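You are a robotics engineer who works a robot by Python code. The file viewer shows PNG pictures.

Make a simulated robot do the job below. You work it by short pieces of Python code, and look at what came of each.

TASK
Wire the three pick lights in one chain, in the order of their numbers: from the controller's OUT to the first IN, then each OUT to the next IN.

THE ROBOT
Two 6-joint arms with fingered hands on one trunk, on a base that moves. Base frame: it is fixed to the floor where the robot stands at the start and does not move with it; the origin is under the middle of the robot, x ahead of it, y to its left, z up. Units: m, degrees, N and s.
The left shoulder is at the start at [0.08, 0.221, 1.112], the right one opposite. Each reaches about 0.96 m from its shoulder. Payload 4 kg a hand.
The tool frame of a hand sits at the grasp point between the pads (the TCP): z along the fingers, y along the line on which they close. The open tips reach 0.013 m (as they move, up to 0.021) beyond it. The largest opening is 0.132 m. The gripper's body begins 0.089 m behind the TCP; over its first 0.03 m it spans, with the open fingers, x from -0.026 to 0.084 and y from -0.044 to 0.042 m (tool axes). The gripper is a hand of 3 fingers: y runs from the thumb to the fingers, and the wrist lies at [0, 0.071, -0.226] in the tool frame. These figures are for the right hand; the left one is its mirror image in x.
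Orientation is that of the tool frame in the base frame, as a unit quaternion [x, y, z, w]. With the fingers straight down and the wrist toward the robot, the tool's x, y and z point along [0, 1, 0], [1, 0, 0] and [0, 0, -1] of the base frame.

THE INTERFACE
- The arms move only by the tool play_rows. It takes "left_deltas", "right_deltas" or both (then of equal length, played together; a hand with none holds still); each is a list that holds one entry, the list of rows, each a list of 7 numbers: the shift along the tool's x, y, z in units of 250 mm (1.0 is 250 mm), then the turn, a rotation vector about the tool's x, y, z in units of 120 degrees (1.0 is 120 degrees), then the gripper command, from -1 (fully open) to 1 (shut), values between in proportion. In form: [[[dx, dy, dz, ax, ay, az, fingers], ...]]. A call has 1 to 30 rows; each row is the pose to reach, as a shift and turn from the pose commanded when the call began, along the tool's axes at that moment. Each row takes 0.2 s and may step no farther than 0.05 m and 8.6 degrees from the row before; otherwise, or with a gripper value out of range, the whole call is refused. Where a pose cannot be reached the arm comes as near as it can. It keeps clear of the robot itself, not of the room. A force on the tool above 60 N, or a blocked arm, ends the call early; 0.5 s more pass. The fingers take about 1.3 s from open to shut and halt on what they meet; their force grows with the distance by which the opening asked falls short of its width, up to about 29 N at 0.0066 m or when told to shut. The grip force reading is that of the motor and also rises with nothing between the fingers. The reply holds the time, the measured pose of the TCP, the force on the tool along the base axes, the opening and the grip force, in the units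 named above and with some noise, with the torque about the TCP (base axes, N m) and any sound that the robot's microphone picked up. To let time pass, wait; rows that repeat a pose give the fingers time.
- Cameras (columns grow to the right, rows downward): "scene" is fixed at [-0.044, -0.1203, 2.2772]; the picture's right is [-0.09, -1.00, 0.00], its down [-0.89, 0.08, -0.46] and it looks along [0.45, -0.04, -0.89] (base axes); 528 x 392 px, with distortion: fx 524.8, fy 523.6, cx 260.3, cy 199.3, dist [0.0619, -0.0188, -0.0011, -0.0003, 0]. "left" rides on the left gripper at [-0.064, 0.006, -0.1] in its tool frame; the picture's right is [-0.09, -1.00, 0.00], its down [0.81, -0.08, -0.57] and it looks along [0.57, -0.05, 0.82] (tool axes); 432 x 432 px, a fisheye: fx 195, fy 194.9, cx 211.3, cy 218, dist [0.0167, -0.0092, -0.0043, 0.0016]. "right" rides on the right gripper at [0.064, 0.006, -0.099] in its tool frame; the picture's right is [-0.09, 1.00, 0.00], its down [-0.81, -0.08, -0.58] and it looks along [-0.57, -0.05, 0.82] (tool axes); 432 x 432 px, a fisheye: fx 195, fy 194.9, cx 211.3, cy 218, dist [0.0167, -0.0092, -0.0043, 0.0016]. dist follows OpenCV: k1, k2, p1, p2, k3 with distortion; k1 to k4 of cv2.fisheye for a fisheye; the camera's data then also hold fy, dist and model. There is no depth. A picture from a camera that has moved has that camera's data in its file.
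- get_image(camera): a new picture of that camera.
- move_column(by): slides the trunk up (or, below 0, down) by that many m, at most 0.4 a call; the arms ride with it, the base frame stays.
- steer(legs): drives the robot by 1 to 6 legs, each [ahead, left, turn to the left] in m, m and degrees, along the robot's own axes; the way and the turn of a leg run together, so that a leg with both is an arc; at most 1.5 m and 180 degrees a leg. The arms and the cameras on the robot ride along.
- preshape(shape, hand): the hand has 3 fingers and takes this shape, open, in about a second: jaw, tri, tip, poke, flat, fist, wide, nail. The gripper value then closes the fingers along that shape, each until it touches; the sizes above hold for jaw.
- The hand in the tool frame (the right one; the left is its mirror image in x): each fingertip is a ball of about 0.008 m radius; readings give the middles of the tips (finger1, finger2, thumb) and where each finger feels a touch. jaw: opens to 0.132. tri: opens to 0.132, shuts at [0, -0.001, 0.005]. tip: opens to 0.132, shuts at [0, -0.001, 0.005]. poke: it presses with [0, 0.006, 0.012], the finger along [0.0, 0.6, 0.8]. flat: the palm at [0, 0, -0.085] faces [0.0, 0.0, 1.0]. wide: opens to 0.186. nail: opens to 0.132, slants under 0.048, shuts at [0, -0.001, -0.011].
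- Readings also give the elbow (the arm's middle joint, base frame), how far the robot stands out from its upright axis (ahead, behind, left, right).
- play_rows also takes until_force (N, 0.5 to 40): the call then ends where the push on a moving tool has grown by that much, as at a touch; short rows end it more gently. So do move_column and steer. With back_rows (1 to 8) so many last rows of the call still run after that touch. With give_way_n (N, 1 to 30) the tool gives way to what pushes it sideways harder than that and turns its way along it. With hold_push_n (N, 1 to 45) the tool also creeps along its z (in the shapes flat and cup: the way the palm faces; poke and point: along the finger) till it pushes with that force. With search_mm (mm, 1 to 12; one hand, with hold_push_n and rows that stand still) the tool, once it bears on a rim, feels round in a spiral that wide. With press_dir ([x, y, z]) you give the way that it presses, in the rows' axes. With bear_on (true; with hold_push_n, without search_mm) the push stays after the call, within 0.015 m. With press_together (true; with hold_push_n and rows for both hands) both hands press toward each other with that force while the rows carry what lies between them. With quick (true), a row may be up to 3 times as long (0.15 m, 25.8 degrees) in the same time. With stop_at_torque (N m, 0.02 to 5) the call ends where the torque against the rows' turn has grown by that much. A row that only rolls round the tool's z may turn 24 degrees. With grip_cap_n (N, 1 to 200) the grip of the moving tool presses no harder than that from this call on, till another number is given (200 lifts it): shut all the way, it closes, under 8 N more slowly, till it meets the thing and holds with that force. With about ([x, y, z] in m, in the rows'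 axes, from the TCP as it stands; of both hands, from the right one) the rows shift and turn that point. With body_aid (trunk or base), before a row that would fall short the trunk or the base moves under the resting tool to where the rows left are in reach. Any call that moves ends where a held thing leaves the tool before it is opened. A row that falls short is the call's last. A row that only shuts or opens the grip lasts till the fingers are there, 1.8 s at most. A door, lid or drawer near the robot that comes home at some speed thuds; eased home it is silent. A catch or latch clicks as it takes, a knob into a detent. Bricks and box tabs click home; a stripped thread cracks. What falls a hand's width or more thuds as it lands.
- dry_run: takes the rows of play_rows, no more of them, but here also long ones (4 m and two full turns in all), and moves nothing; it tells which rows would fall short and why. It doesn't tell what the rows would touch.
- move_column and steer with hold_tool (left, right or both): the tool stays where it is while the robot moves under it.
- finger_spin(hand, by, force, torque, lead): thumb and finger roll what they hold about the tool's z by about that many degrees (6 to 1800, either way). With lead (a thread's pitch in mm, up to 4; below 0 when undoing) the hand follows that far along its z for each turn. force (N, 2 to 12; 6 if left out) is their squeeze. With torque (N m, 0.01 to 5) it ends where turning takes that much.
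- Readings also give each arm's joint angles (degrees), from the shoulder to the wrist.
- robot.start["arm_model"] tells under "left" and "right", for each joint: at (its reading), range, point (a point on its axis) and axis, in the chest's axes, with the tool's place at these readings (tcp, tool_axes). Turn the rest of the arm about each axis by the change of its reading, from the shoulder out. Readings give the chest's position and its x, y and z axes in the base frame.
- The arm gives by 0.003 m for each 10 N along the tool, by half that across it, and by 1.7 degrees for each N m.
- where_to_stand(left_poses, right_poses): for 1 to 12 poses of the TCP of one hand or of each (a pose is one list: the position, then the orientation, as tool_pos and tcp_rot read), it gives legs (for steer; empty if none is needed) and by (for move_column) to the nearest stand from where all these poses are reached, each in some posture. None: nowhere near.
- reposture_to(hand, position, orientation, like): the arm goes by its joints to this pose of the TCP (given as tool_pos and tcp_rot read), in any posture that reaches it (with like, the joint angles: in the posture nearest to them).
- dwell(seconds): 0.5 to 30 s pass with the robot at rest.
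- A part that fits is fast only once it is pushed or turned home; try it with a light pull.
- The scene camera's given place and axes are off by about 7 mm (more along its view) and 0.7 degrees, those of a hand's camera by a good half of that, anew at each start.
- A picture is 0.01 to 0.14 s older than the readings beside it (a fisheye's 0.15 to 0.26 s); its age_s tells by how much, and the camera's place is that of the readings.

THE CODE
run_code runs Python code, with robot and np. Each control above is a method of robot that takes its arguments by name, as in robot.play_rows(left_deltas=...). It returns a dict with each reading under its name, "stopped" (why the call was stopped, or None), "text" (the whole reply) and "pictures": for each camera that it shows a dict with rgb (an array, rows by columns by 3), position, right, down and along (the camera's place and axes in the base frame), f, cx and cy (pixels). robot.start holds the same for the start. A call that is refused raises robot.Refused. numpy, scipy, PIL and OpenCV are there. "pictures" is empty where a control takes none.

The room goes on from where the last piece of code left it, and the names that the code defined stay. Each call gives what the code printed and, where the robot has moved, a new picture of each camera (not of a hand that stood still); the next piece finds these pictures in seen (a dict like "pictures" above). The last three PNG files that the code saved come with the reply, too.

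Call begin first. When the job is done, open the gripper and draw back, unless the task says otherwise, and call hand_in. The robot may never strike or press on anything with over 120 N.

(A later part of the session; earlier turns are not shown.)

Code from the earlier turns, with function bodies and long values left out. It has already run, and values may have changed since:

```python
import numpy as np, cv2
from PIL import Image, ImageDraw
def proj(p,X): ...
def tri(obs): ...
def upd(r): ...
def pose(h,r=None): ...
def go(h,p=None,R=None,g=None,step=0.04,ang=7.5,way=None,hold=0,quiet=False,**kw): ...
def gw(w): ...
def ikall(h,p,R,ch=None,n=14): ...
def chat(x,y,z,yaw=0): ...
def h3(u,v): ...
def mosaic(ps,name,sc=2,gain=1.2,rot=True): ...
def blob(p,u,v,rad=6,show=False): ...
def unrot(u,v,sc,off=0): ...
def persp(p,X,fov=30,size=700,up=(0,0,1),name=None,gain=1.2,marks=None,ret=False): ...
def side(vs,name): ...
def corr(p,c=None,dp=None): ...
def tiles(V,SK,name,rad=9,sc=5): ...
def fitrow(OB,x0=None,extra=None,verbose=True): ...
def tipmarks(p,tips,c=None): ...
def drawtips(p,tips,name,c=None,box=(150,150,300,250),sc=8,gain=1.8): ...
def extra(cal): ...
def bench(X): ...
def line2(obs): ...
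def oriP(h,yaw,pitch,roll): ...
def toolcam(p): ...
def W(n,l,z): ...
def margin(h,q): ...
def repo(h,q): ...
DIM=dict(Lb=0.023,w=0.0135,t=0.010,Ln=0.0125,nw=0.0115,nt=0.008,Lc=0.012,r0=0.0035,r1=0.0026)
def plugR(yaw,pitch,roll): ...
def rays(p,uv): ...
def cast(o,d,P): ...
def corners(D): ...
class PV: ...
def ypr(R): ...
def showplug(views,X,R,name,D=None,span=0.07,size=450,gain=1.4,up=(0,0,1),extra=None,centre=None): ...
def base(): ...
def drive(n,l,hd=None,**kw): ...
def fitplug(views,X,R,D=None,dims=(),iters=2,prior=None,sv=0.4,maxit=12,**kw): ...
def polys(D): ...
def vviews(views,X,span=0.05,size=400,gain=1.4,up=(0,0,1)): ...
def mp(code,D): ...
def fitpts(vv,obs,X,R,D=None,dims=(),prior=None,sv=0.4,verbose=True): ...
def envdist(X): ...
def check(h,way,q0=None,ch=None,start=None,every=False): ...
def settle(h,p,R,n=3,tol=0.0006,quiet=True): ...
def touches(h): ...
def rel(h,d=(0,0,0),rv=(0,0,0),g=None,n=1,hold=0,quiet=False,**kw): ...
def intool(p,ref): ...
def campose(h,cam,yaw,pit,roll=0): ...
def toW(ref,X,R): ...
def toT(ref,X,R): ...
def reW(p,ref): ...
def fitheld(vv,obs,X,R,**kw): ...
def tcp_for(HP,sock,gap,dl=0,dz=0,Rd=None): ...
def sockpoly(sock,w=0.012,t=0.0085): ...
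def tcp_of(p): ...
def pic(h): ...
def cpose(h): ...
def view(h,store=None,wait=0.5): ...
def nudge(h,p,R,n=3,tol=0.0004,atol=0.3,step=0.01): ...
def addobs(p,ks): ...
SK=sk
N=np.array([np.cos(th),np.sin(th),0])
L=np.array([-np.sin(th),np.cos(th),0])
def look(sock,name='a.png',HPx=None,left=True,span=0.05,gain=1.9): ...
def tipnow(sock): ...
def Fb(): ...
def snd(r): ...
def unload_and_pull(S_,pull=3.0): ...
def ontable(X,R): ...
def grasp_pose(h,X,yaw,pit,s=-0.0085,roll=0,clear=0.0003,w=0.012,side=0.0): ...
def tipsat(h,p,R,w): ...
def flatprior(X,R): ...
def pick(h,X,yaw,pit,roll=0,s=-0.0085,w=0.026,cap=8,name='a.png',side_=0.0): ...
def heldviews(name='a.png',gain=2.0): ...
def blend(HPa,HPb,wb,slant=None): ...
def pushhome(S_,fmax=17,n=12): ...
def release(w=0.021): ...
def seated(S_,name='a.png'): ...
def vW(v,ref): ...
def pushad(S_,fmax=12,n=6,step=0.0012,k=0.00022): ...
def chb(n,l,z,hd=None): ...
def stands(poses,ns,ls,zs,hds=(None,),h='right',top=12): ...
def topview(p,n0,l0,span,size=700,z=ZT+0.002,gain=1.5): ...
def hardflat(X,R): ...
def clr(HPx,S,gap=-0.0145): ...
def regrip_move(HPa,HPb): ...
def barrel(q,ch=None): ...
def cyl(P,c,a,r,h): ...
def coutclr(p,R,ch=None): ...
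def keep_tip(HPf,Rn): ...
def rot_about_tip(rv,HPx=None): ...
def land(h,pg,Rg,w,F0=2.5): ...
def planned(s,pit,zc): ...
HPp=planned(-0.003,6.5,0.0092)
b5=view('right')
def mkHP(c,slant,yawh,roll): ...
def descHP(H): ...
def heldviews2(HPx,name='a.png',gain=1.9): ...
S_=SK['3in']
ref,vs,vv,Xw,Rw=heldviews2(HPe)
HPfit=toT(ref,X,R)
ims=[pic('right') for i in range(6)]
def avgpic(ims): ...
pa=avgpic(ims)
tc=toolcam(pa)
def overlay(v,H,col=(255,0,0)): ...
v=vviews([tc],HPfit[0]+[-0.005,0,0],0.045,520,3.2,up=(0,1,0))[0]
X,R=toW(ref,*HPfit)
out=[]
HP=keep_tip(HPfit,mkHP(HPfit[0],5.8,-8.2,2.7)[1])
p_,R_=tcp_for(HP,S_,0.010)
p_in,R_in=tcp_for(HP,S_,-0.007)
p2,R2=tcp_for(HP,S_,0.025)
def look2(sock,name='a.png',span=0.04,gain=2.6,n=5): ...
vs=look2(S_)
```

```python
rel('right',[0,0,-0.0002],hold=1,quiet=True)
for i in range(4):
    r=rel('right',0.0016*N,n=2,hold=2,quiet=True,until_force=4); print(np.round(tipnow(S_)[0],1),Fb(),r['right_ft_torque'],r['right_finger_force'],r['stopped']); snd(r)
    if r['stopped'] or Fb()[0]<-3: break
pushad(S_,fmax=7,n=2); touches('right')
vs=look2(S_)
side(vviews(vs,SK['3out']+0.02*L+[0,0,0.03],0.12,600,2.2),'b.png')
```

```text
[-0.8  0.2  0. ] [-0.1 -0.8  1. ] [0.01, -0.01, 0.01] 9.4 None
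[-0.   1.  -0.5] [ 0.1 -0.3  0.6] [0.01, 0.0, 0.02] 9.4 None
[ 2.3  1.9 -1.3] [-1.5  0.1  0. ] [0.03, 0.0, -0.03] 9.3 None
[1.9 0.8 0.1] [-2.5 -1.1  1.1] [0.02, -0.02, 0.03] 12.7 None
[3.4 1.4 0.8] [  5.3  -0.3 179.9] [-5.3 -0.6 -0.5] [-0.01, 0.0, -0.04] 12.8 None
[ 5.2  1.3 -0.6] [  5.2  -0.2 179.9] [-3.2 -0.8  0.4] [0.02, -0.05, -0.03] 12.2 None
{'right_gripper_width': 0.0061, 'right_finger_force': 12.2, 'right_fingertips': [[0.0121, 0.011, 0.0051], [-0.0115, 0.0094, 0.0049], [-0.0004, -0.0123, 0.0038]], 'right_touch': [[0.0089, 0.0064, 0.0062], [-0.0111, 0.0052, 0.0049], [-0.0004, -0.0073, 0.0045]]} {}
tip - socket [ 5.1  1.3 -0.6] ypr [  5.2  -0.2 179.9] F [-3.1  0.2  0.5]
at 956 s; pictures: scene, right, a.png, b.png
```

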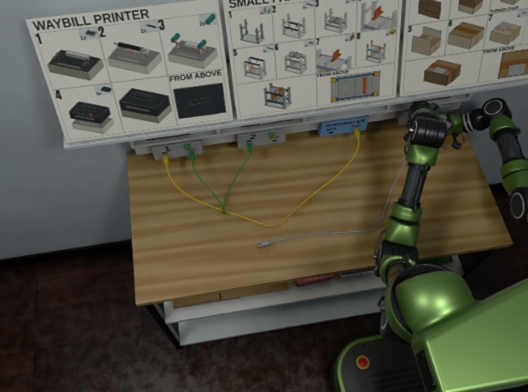

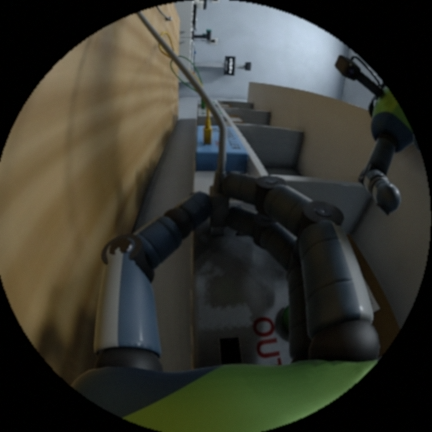

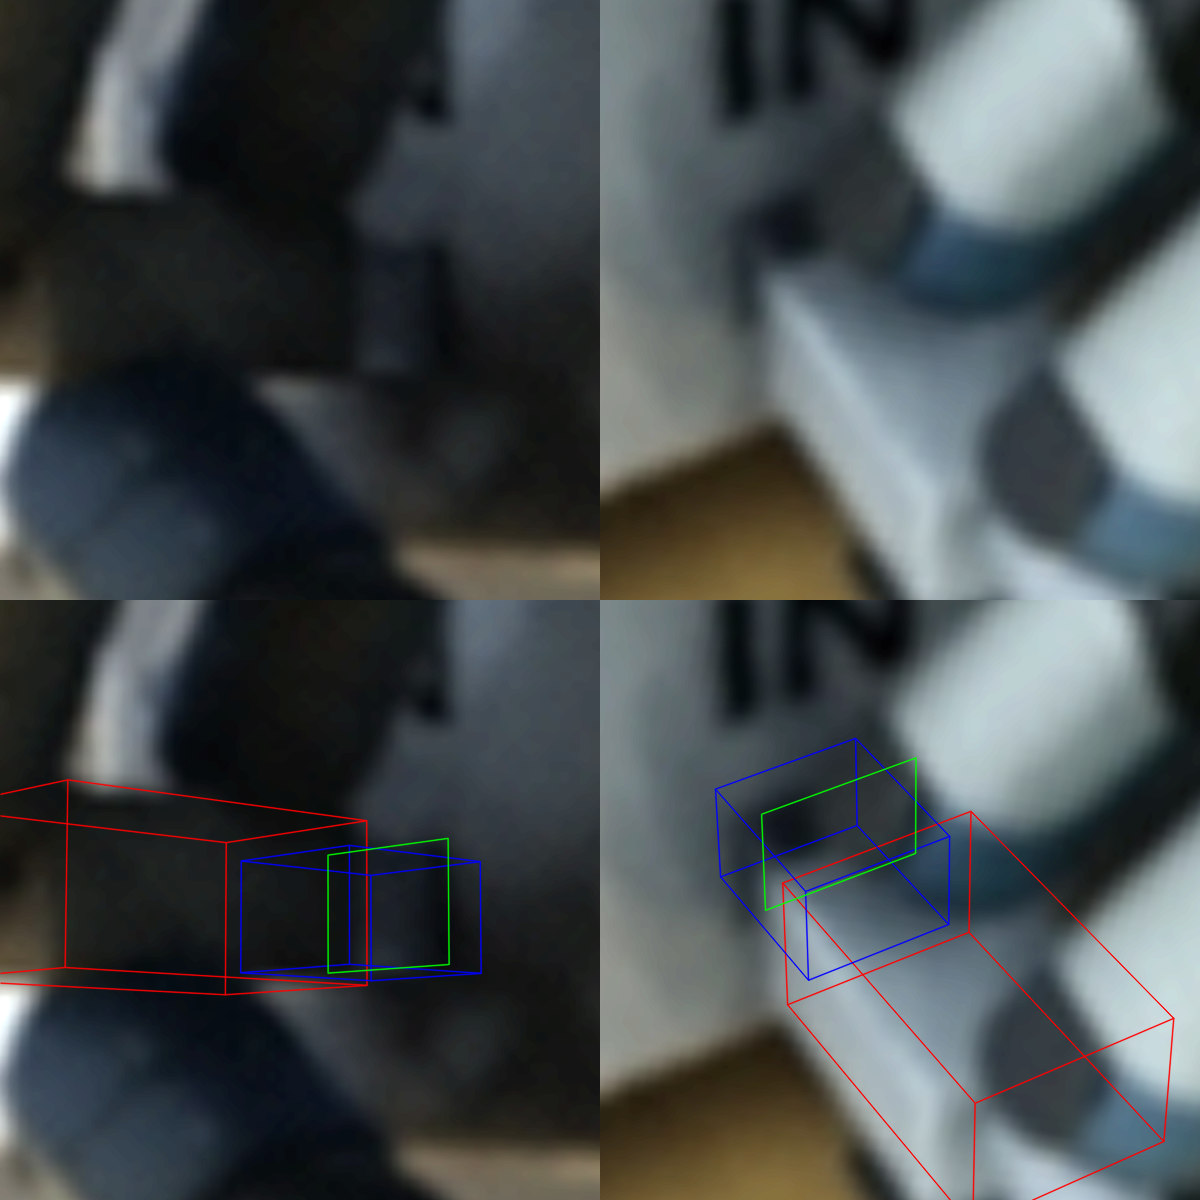

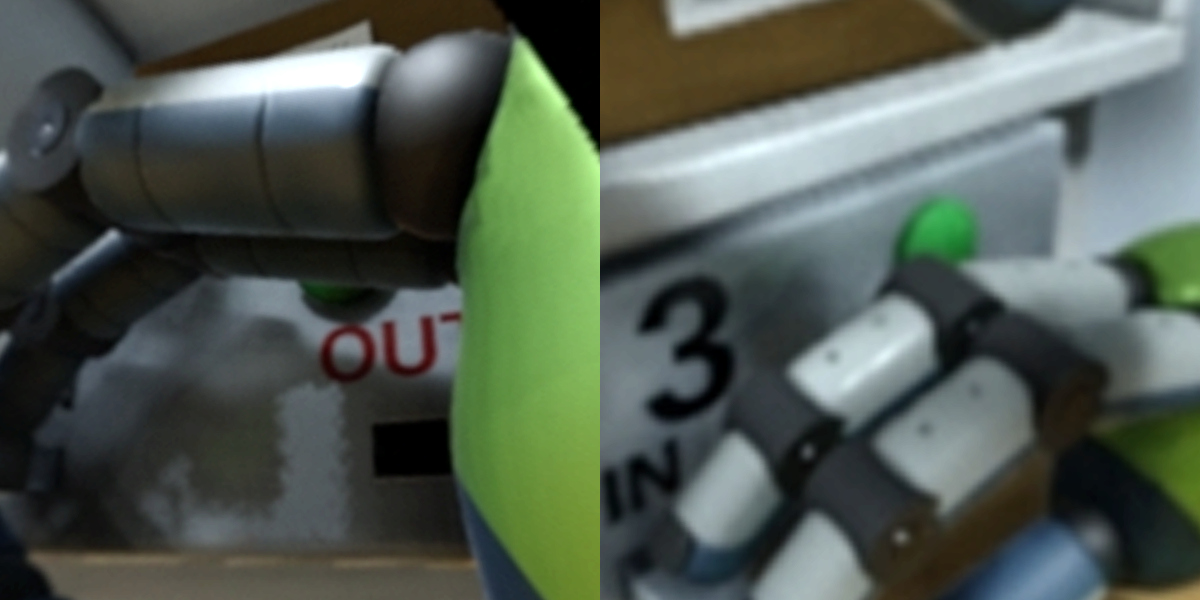

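```python
vb=vviews(vs,SK['3out']+0.02*L+[0,0,0.03],0.12,600,1.9)
Kn,err=tri([(vb[0],45,130),(vb[1],470,412)]); p0,R0=cpose('right'); kt=R0.T@(Kn-p0); print('tool',kt,err)
kf=bench(p0+R0@(kt*[-1,1,1])); print('front knuckle',kf,'link',bench(p0+R0@[-0.022,0.037,-0.058]))
if kf[0]<-0.0125:
    pushad(S_,fmax=8,n=2,step=0.001); touches('right')
vs=look2(S_,span=0.05)
```

```text
tool [ 0.0196  0.0411 -0.0387] [0.0004149738117117492, 0.00041497381171178043]
front knuckle [-0.0143 -0.2291  0.9338] link [-0.0133 -0.2483  0.9289]
[ 5.4  1.4 -0.3] [  5.3  -0.3 179.9] [-4.1 -1.1 -0.7] [-0.01, -0.05, 0.04] 13.0 None
[6.9 0.7 0.7] [  5.3  -0.3 179.9] [-4.6 -0.5  0.2] [-0.02, 0.0, 0.01] 12.9 None
{'right_gripper_width': 0.0061, 'right_finger_force': 12.9, 'right_fingertips': [[0.0121, 0.011, 0.0051], [-0.0115, 0.0094, 0.0049], [-0.0004, -0.0123, 0.0038]], 'right_touch': [[0.009, 0.0065, 0.0062], [-0.0111, 0.0044, 0.0055], [-0.0016, -0.0055, 0.0035]]} {}
tip - socket [6.9 0.7 0.7] ypr [  5.3  -0.2 179.9] F [-5.  -1.1  0. ]
at 958 s; pictures: scene, a.png
```

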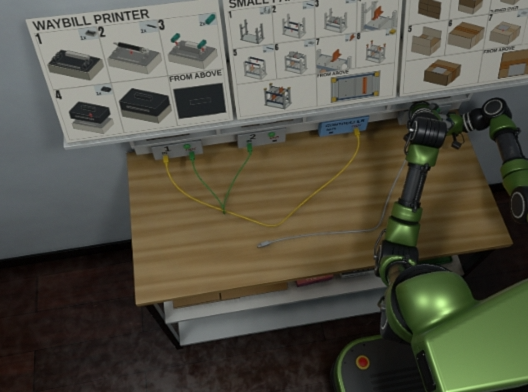

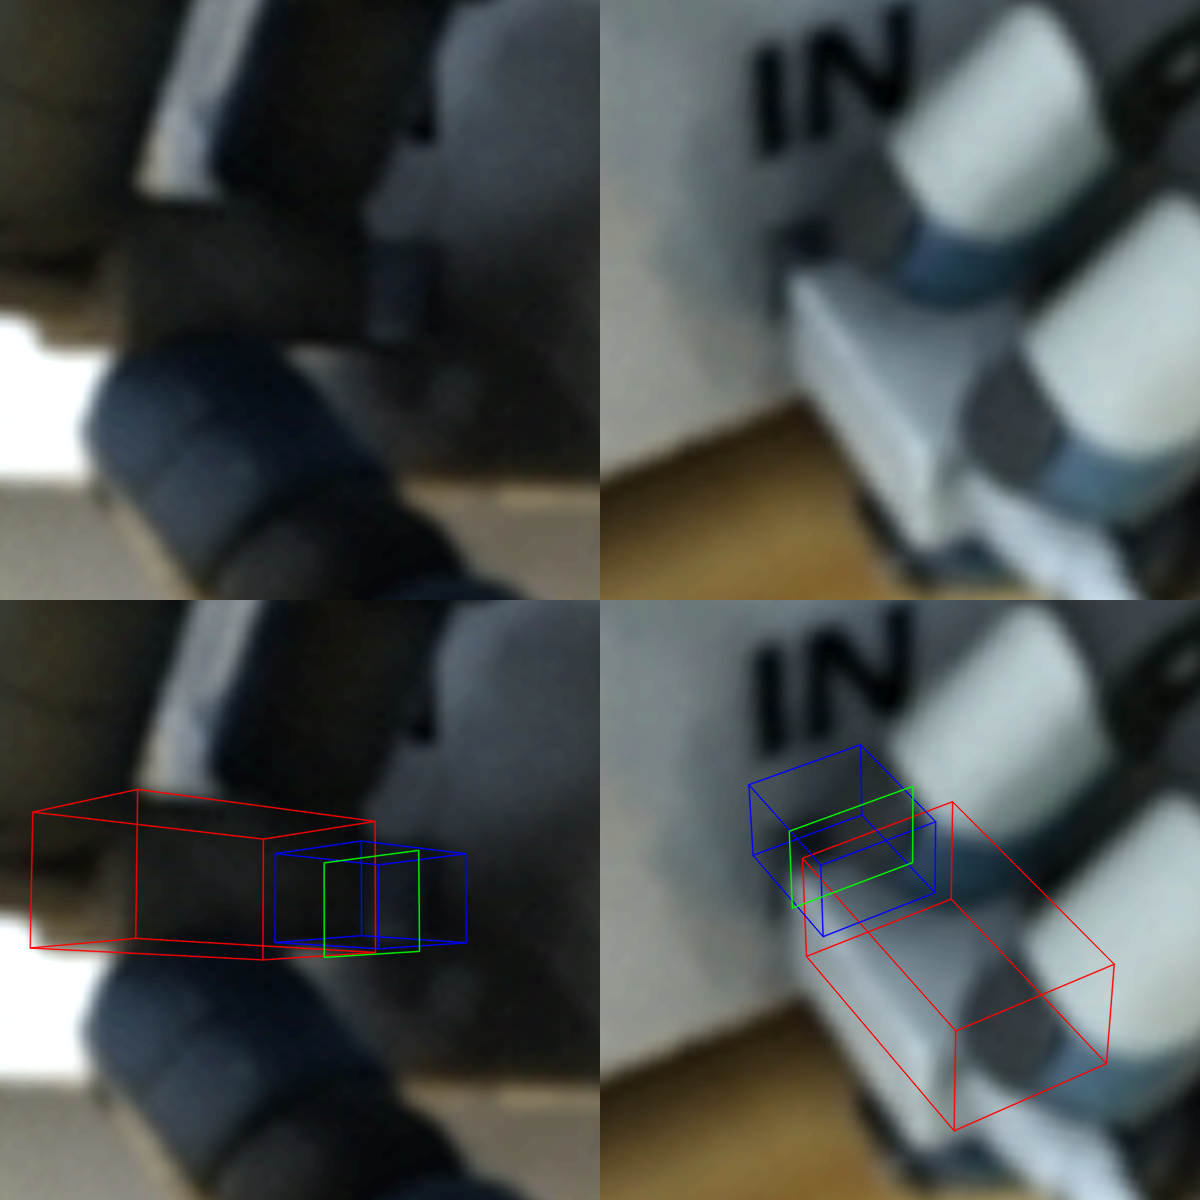

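```python
pushad(S_,fmax=8,n=1,step=0.001)
for i in range(9):
    rel('right',-0.0006*N,hold=4,quiet=True); f=Fb(); print(np.round(tipnow(S_)[0],1),f)
    if f[0]>1.3: break
vs=look2(S_,span=0.05)
```

```text
[ 6.5  2.5 -0.1] [  5.3  -0.3 179.9] [-5.9 -1.3 -0.5] [-0.01, 0.01, -0.01] 12.7 None
[ 6.4  2.5 -0.4] [-5.3 -0.9  0.2]
[ 6.4  2.5 -0.4] [-5.2 -1.2  1.1]
[ 6.3  2.5 -0.3] [-3.4 -0.7 -1.4]
[ 7.   0.4 -0.6] [-2.7  0.6 -1. ]
[ 6.8  0.3 -0.7] [ 0.6  0.4 -0.5]
[ 5.   1.  -0.3] [2.9 0.9 0.1]
tip - socket [ 5.   1.  -0.3] ypr [  5.   -0.3 179.9] F [2.9 0.7 0.7]
at 967 s; pictures: scene, a.png
```

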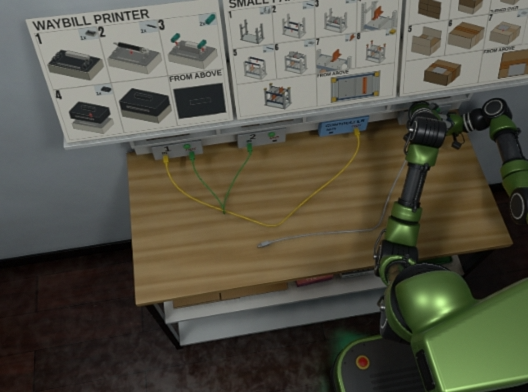

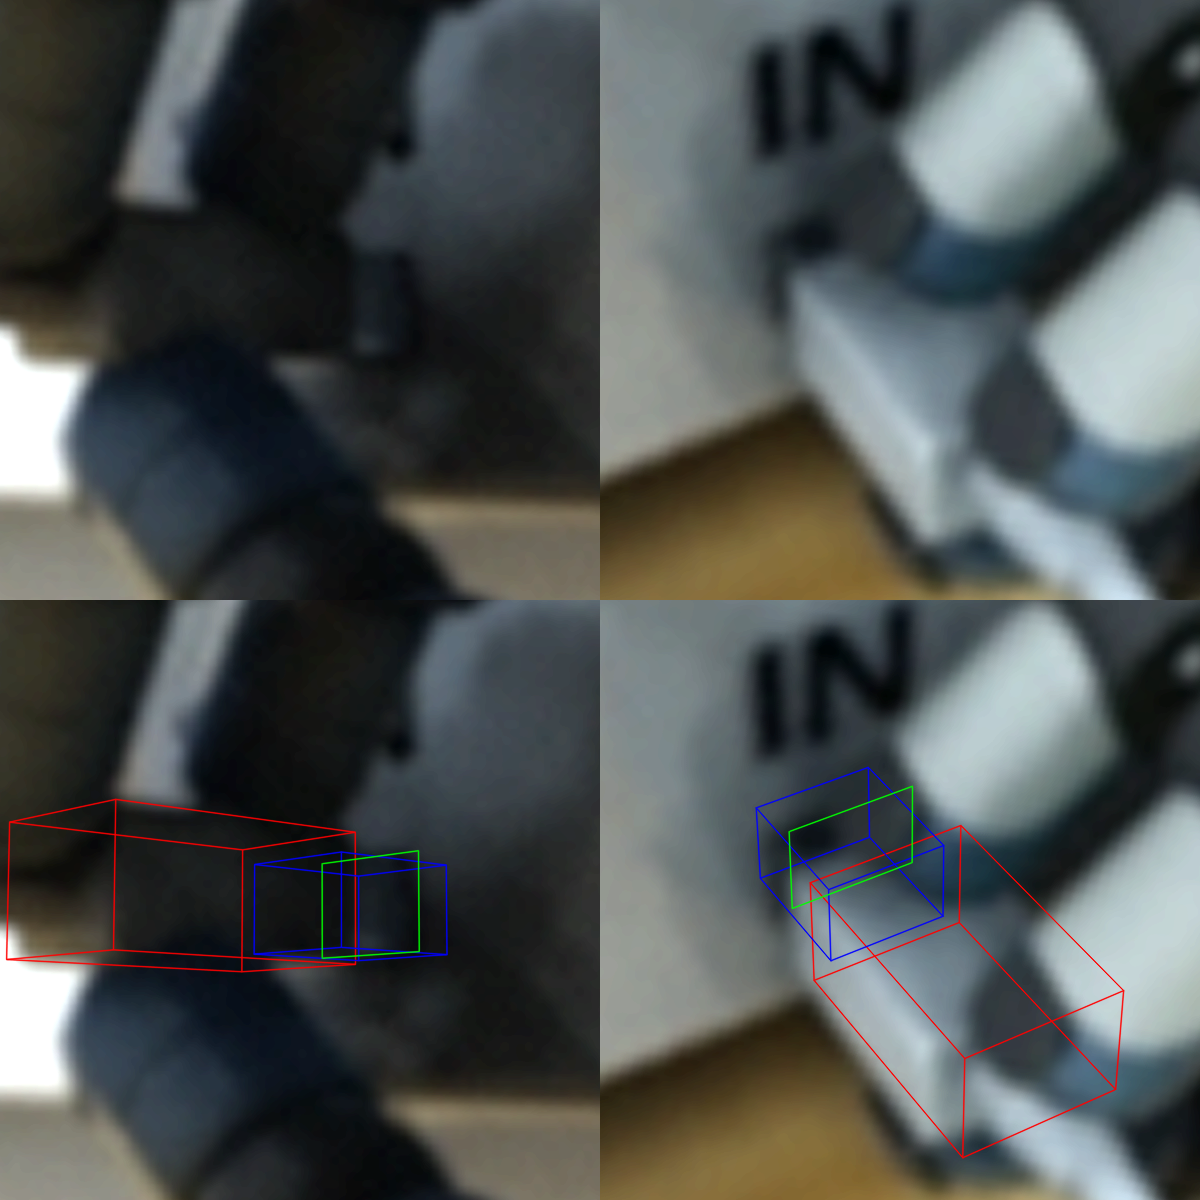

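```python
rel('right',0.0007*N,hold=3,quiet=True); print(Fb())
b0=view('right')
r=rel('right',g=gw(0.019),hold=2); snd(r); touches('right')
b1=view('right'); l1=pic('left')
HPn=mkHP([-0.0042,-0.0006,0.0080],12.5,-8.2,1.8); print(descHP(HPn))
d,rv=regrip_move(HP,HPn)
r=rel('right',d,rv,n=5,hold=2,until_force=3)
b2=view('right'); l2=pic('left')
Xn,Rn=toW(b2['tcp'],*HPn); Xo,Ro=toW(b0['tcp'],*HP)
showplug([corr(b1),corr(l1)],Xo,Ro,'a.png',span=0.06,size=500,gain=2.6)
showplug([corr(b2),corr(l2)],Xn,Rn,'b.png',span=0.06,size=500,gain=2.6)
```

```text
[ 2.3  0.4 -0.7]
right t 969.7 pos [0.8727, -0.6773, 0.8942] q [-0.041, 0.685, 0.726, 0.052] F [0.1, -0.5, -0.3] T [-0.02, 0.01, -0.02] w 0.0185 gf 0.1 J [8.6, 42.9, 0.0, 44.2, 53.9, -85.0, -99.7] stopped: None
{'right_gripper_width': 0.0185, 'right_finger_force': 0.1, 'right_fingertips': [[0.0125, 0.0168, 0.0049], [-0.0127, 0.0168, 0.005], [-0.0003, -0.018, 0.0041]]} {}
c [-4.2 -0.6  8. ] slant 12.4 yawh -8.0 roll 3.5
shift n,l,z mm [-0.8  1.   0.1] rot [-0.   0.4 -6.6]
right t 971.8 pos [0.8732, -0.6746, 0.8947] q [-0.001, 0.686, 0.721, 0.092] F [0.1, 1.1, 0.2] T [0.0, -0.02, -0.03] w 0.0185 gf 0.0 J [8.3, 36.4, 0.0, 56.0, 53.0, -82.8, -91.0] stopped: None
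at 972 s; pictures: scene, right, a.png, b.png
```

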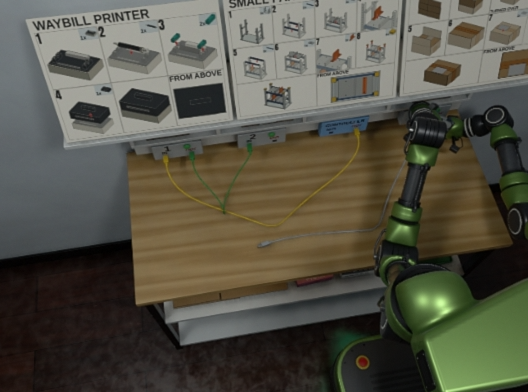

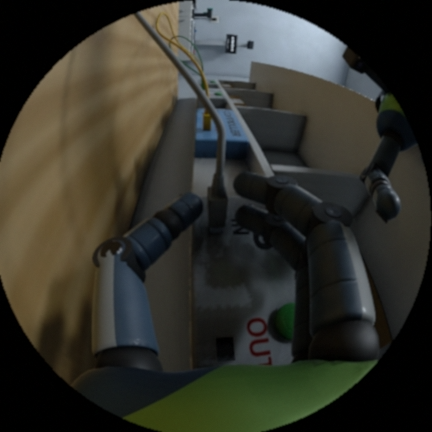

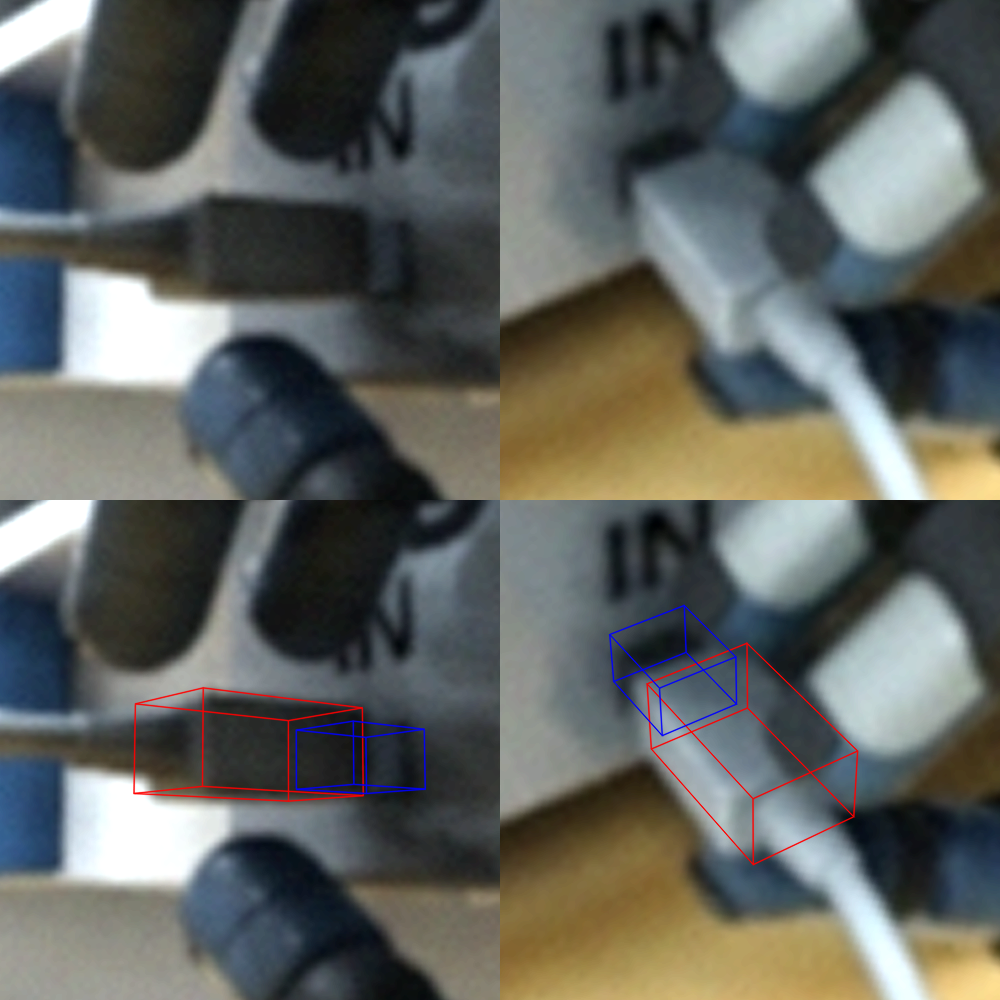

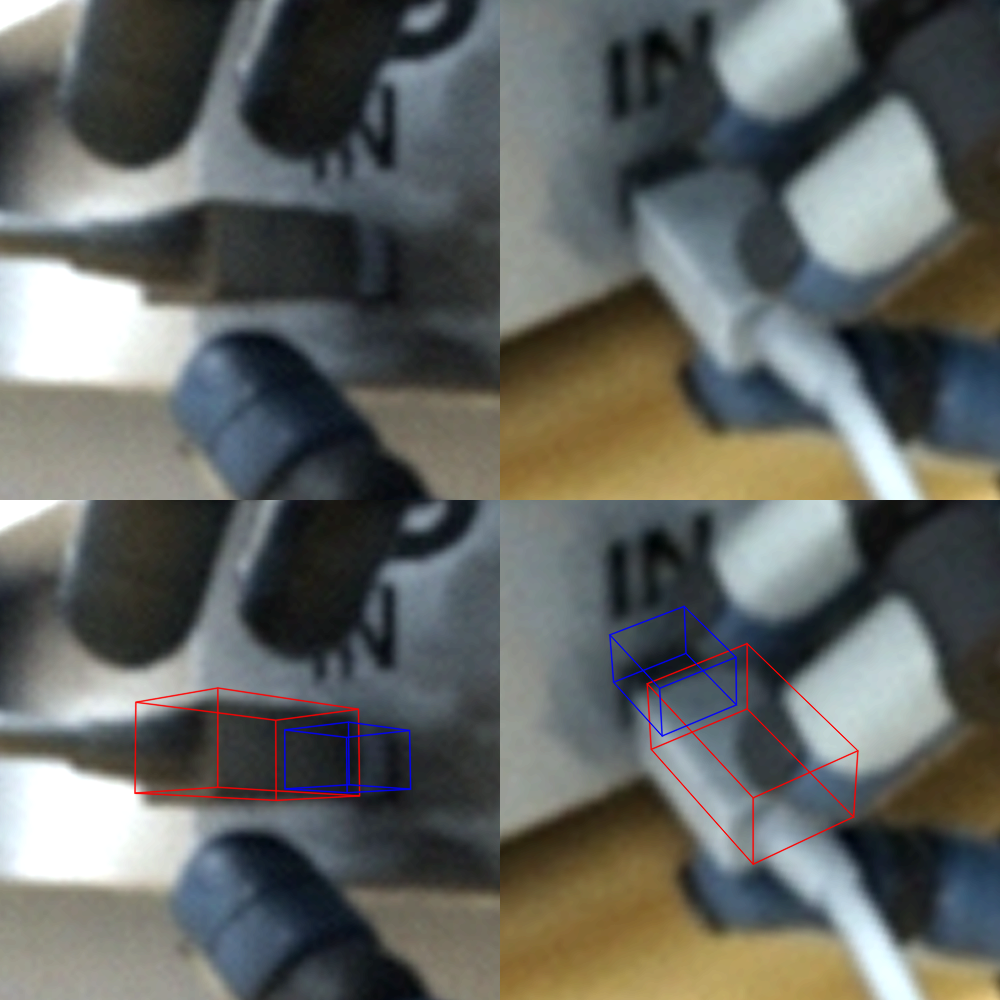

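```python
HPn2=mkHP([-0.0042,-0.0006,0.0080],16,-8.2,1.3)
d,rv=regrip_move(HPn,HPn2)
r=rel('right',d+0.0008*L+[0,0,-0.0007],rv,n=3,hold=2,until_force=3)
b2=view('right')
r=rel('right',g=1.0,hold=3,grip_cap_n=6); touches('right'); print(Fb())
r=rel('right',g=1.0,hold=3,grip_cap_n=13); touches('right'); print(Fb())
b3=view('right'); l3=pic('left')
Xn,Rn=toW(b3['tcp'],*HPn)
showplug([corr(b3),corr(l3)],Xn,Rn,'a.png',span=0.06,size=500,gain=2.6)
side(vviews([toolcam(b5),toolcam(b2),toolcam(b3)],HPp[0],0.06,500,2.6,up=(0,0,-1)),'b.png')
```

```text
shift n,l,z mm [-0.4  0.4  0. ] rot [-0.   0.2 -3.5]
right t 973.5 pos [0.872, -0.6754, 0.8929] q [0.021, 0.686, 0.719, 0.113] F [0.2, 0.2, 0.3] T [0.02, 0.04, 0.01] w 0.0185 gf 0.0 J [8.0, 33.4, 0.0, 60.9, 52.2, -81.0, -87.1] stopped: None
right t 975.6 pos [0.8721, -0.6753, 0.893] q [0.021, 0.685, 0.719, 0.114] F [0.0, -0.4, -0.3] T [0.0, -0.03, 0.03] w 0.0059 gf 6.4 J [8.0, 33.4, 0.0, 60.9, 52.3, -81.0, -87.1] stopped: None
{'right_gripper_width': 0.0059, 'right_finger_force': 6.4, 'right_fingertips': [[0.0116, 0.0122, 0.0053], [-0.0127, 0.0108, 0.006], [0.0006, -0.0116, 0.0045]], 'right_touch': [[0.0104, 0.0062, 0.0046], [-0.0105, 0.0046, 0.0057], [-0.0011, -0.0054, 0.0047]]} {}
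[-0.  -0.4 -0.3]
right t 976.5 pos [0.8722, -0.6752, 0.893] q [0.022, 0.686, 0.719, 0.113] F [0.3, 0.6, 0.5] T [-0.03, -0.01, 0.05] w 0.0064 gf 13.0 J [7.9, 33.4, 0.0, 60.9, 52.3, -81.0, -87.1] stopped: None
{'right_gripper_width': 0.0064, 'right_finger_force': 13.0, 'right_fingertips': [[0.0114, 0.0105, 0.0053], [-0.0121, 0.0099, 0.0047], [0.0006, -0.0116, 0.0045]], 'right_touch': [[0.0113, 0.0065, 0.0046], [-0.0113, 0.0049, 0.0051], [-0.0016, -0.005, 0.004]]} {}
[0.4 0.6 0.5]
at 977 s; pictures: scene, right, a.png, b.png
```

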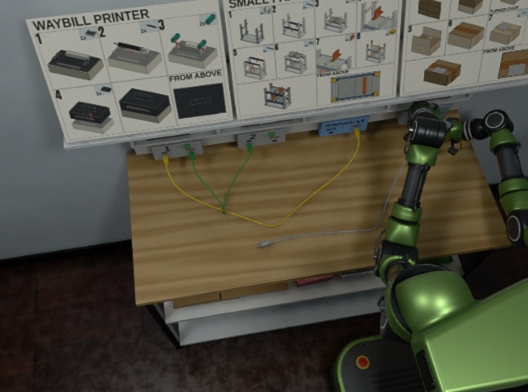

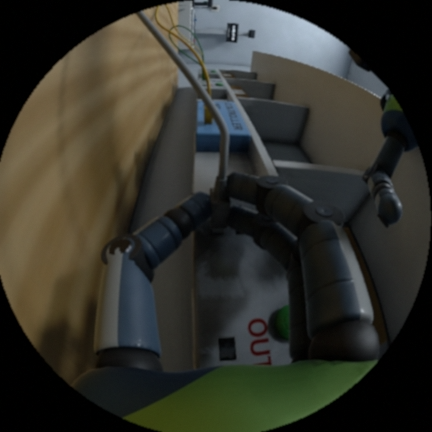

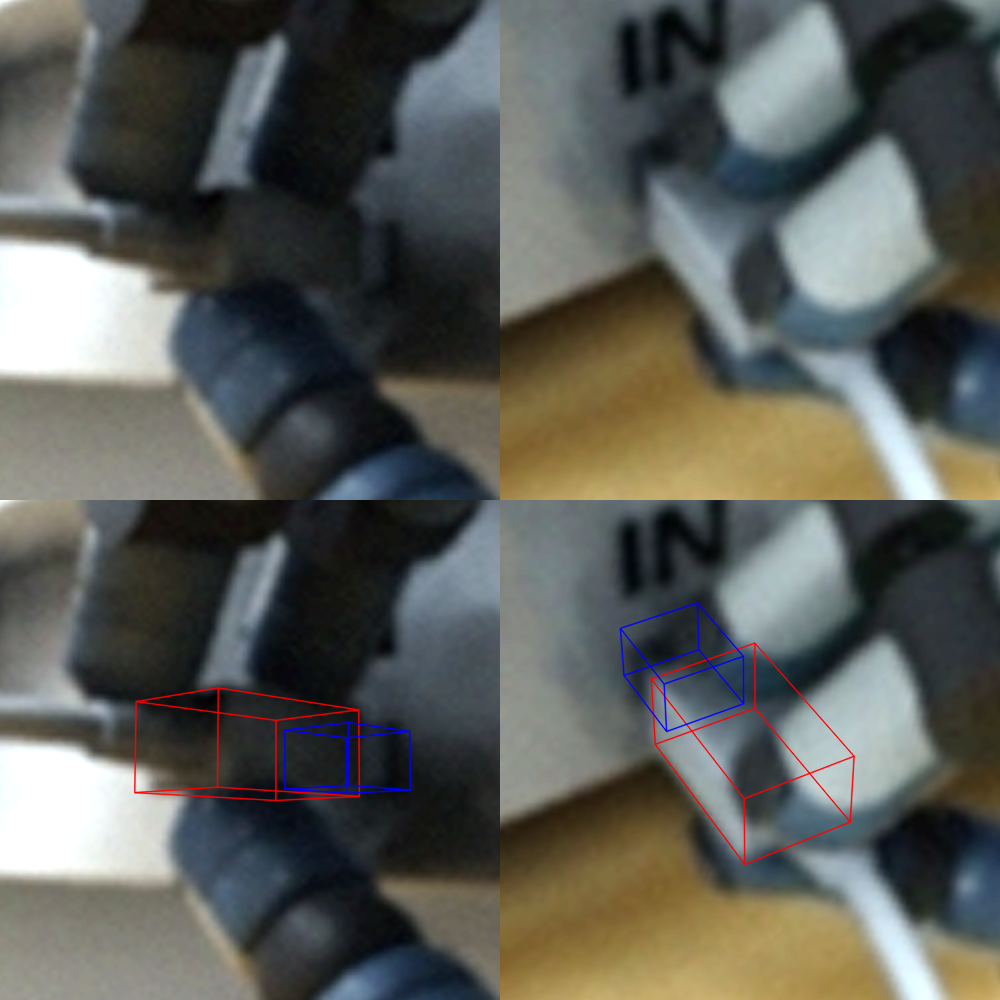

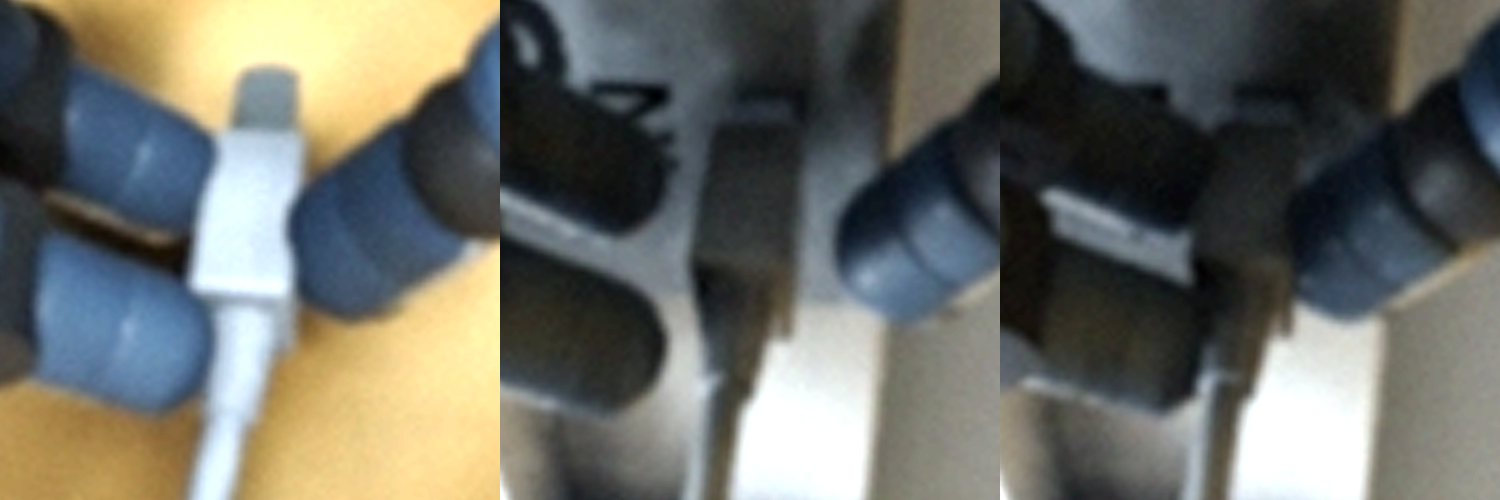

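```python
HP=HPn
for i in range(9):
    r=rel('right',-0.0015*N,n=2,hold=1,quiet=True,until_force=7); print(np.round(tipnow(S_)[0],1),Fb(),r['right_finger_force'],r['stopped']); snd(r)
    if r['stopped'] or Fb()[0]>9: break
touches('right'); b4=view('right'); l4=pic('left')
Xn,Rn=toW(b4['tcp'],*HPn)
showplug([corr(b4),corr(l4)],Xn,Rn,'a.png',span=0.06,size=500,gain=2.6)
```

```text
[ 5.9  0.5 -1.4] [3.8 0.8 0.8] 12.9 None
[ 3.3 -0.3 -1.3] [3.5 0.4 0.4] 12.8 None
[ 3.   1.1 -0.4] [3.  0.2 0.2] 13.3 None
[-1.  -0.1 -0.1] [-0.  -0.1 -0.4] 13.4 None
[-1.4  0.3 -0.5] [-0.2  0.2  0.4] 13.1 None
[-2.8  0.5 -0.4] [ 0.   0.  -0.1] 13.0 None
[-5.9 -0.1 -0.9] [ 0.2 -1.3  0. ] 12.7 None
[-6.   0.1 -0.7] [ 0.4  0.4 -0.2] 12.9 None
[-7.7  0.6 -0.2] [ 0.1 -0.   0. ] 13.2 None
{'right_gripper_width': 0.0064, 'right_finger_force': 13.2, 'right_fingertips': [[0.0114, 0.0105, 0.0053], [-0.0121, 0.0099, 0.0047], [0.0006, -0.0116, 0.0045]], 'right_touch': [[0.0111, 0.0053, 0.004], [-0.0111, 0.0049, 0.0042], [-0.001, -0.0047, 0.0038]]} {}
at 985 s; pictures: scene, right, a.png
```

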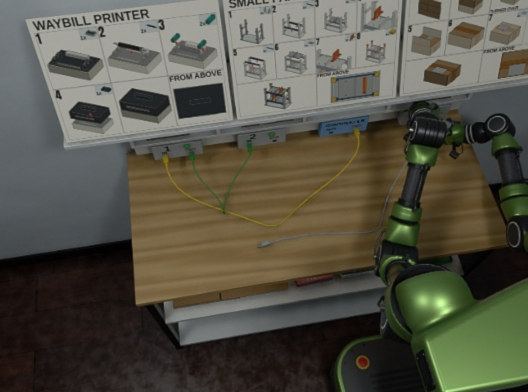

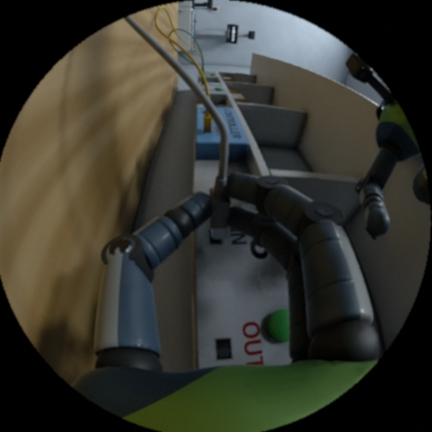

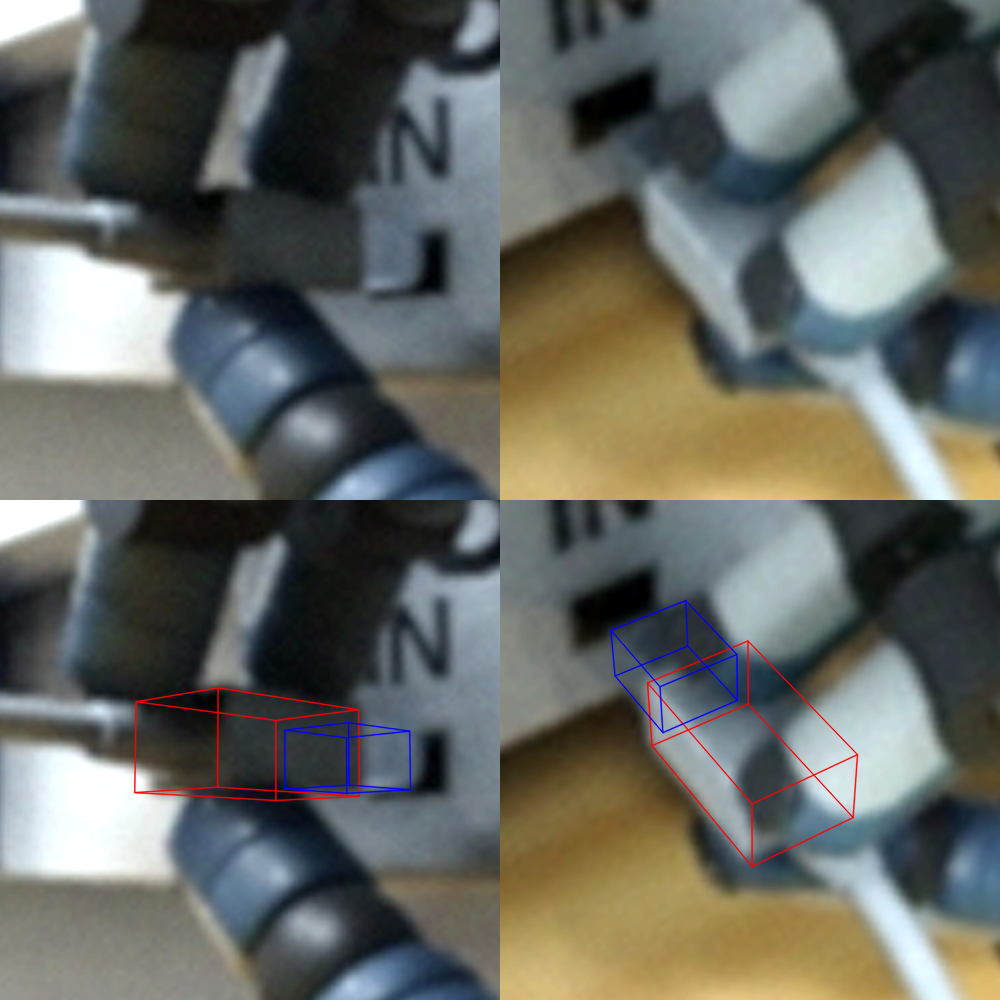

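```python
R_ok=pose('right')[1]; HP_ok_ref=b4
pl,Rl=pose('left')
wl=[(pl-0.07*N+0.08*L,Rl,None),(W(-0.22,0.10,1.02),oriP('left',-60,50,0),None)]
check('left',wl); go('left',way=wl,quiet=True)
pr,Rr=pose('right')
w=[(W(-0.08,-0.185,0.90),Rr,None),(W(-0.10,-0.18,0.965),Rr,None)]
check('right',w); go('right',way=w,step=0.02); touches('right')
drive(-0.762,0.11,hd=base()[1]); touches('right'); print(bench(pose('right')[0]))
```

```text
rows 10 end q [  19.   14.  133.   32.  -92. -138.] margin 14.033 @9; ikerr -0.000 @7; jump -6.486 @1; wrist 0.117 ledge@0; elbow 0.171 table@1; fore 0.208 ledge@0; tcp 0.097 face@0; cam 0.120 ledge@0;
rows 4 end q [  9.  23.  90.  52. -93. -73.] margin 22.088 @3; ikerr -0.000 @0; jump -6.970 @2; wrist 0.131 ledge@3; elbow 0.164 table@3; fore 0.154 table@1; tcp 0.060 face@0; cam 0.078 table@0;
right t 989.9 pos [0.7982, -0.6753, 0.9643] q [0.022, 0.686, 0.718, 0.114] F [0.8, -0.3, -0.2] T [0.01, 0.0, 0.02] w 0.0064 gf 13.2 J [8.5, 22.5, 0.0, 90.4, 51.6, -92.9, -72.7] stopped: None
{'right_gripper_width': 0.0064, 'right_finger_force': 13.2, 'right_fingertips': [[0.0114, 0.0105, 0.0053], [-0.0121, 0.0099, 0.0047], [0.0006, -0.0116, 0.0045]], 'right_touch': [[0.011, 0.0061, 0.0037], [-0.0108, 0.0053, 0.0053], [-0.0012, -0.0052, 0.0044]]} {}
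base [-0.766   0.1087] 5.9 None [0.681, 0.29, 0.388, 0.352]
{'right_gripper_width': 0.0064, 'right_finger_force': 13.3, 'right_fingertips': [[0.0114, 0.0105, 0.0053], [-0.0121, 0.0099, 0.0047], [0.0006, -0.0116, 0.0045]], 'right_touch': [[0.0103, 0.006, 0.0034], [-0.0106, 0.005, 0.0049], [-0.0012, -0.005, 0.0045]]} {}
[-0.103   0.0417  0.9665]
at 992 s; pictures: scene, right, left
```

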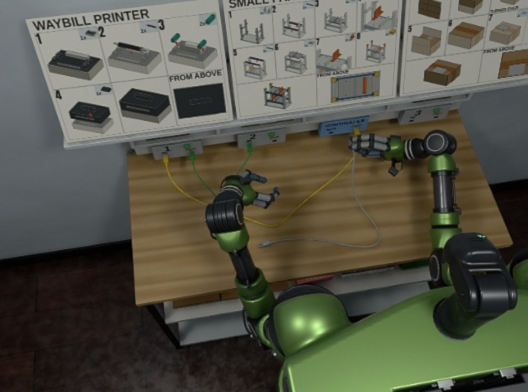

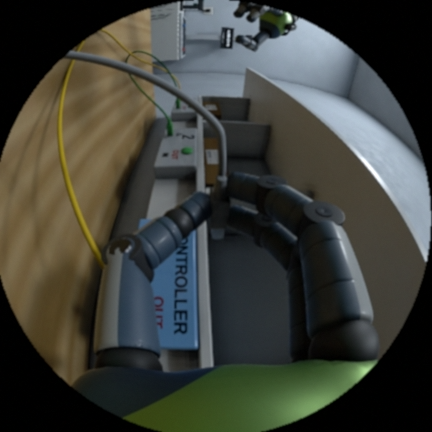

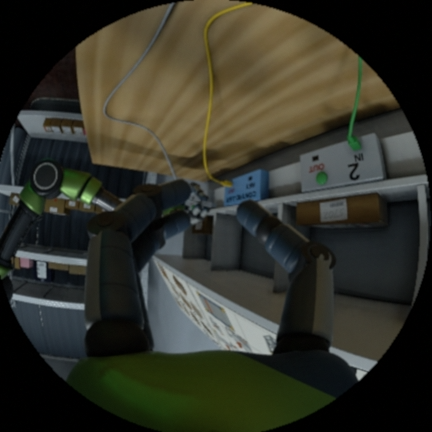

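```python
drive(-0.763,0.325,hd=base()[1]); print(bench(pose('right')[0]))
S_=SK['2out']; ps,Rs=tcp_for(HP,S_,0.075)
check('right',[(ps+[0,0,0.006],Rs,None)]); print(coutclr(ps,Rs))
go('right',ps+[0,0,0.006],Rs,step=0.02); touches('right')
r=upd(robot.move_column(by=0.025,hold_tool='both')); print(r['chest position'])
ref,vs,vv,Xw,Rw=heldviews2(HP); touches('right')
```

```text
base [-0.7608  0.3249] 6.0 None [0.681, 0.29, 0.388, 0.352]
[-0.0982  0.2638  0.9645]
rows 2 end q [ 10.  22.  79.  53. -89. -84.] margin 24.046 @0; ikerr -0.000 @1; jump -5.841 @1; wrist 0.160 ledge@0; elbow 0.164 table@0; fore 0.151 table@1; tcp 0.102 face@0; cam 0.080 table@1;
{'q': [10.0, 22.0, 79.0, 53.0, -89.0, -85.0], 'e': 0.0, 'wrist': [-0.163, 0.031, 0.95], 'barrel': np.float64(87.1), 'j6': np.float64(97.3)}
right t 996.3 pos [0.7544, -0.2481, 0.8996] q [-0.001, 0.686, 0.722, 0.092] F [-0.3, -0.1, -1.0] T [0.03, -0.01, 0.02] w 0.0064 gf 12.8 J [9.9, 21.8, 0.0, 80.6, 52.9, -89.9, -84.0] stopped: None
{'right_gripper_width': 0.0064, 'right_finger_force': 12.8, 'right_fingertips': [[0.0114, 0.0105, 0.0053], [-0.0121, 0.0099, 0.0047], [0.0006, -0.0116, 0.0045]], 'right_touch': [[0.0107, 0.0061, 0.0046], [-0.0107, 0.0045, 0.0046], [-0.0012, -0.0051, 0.0038]]} {}
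[0.1002, -0.2288, 1.2799]
rows 11 end q [ -24.   30.   98.   -6.  -68. -114.] margin 17.474 @0; ikerr -0.000 @9; jump -5.701 @10; wrist 0.097 ledge@10; elbow 0.188 table@5; fore 0.193 ledge@10; tcp 0.077 face@10; cam 0.110 face@10;
{'right_gripper_width': 0.0064, 'right_finger_force': 12.9, 'right_fingertips': [[0.0114, 0.0105, 0.0053], [-0.0121, 0.0099, 0.0047], [0.0006, -0.0116, 0.0045]], 'right_touch': [[0.0108, 0.0062, 0.0044], [-0.0107, 0.0051, 0.0053], [-0.001, -0.0053, 0.004]]} {}
at 1002 s; pictures: scene, right, left, a.png
```

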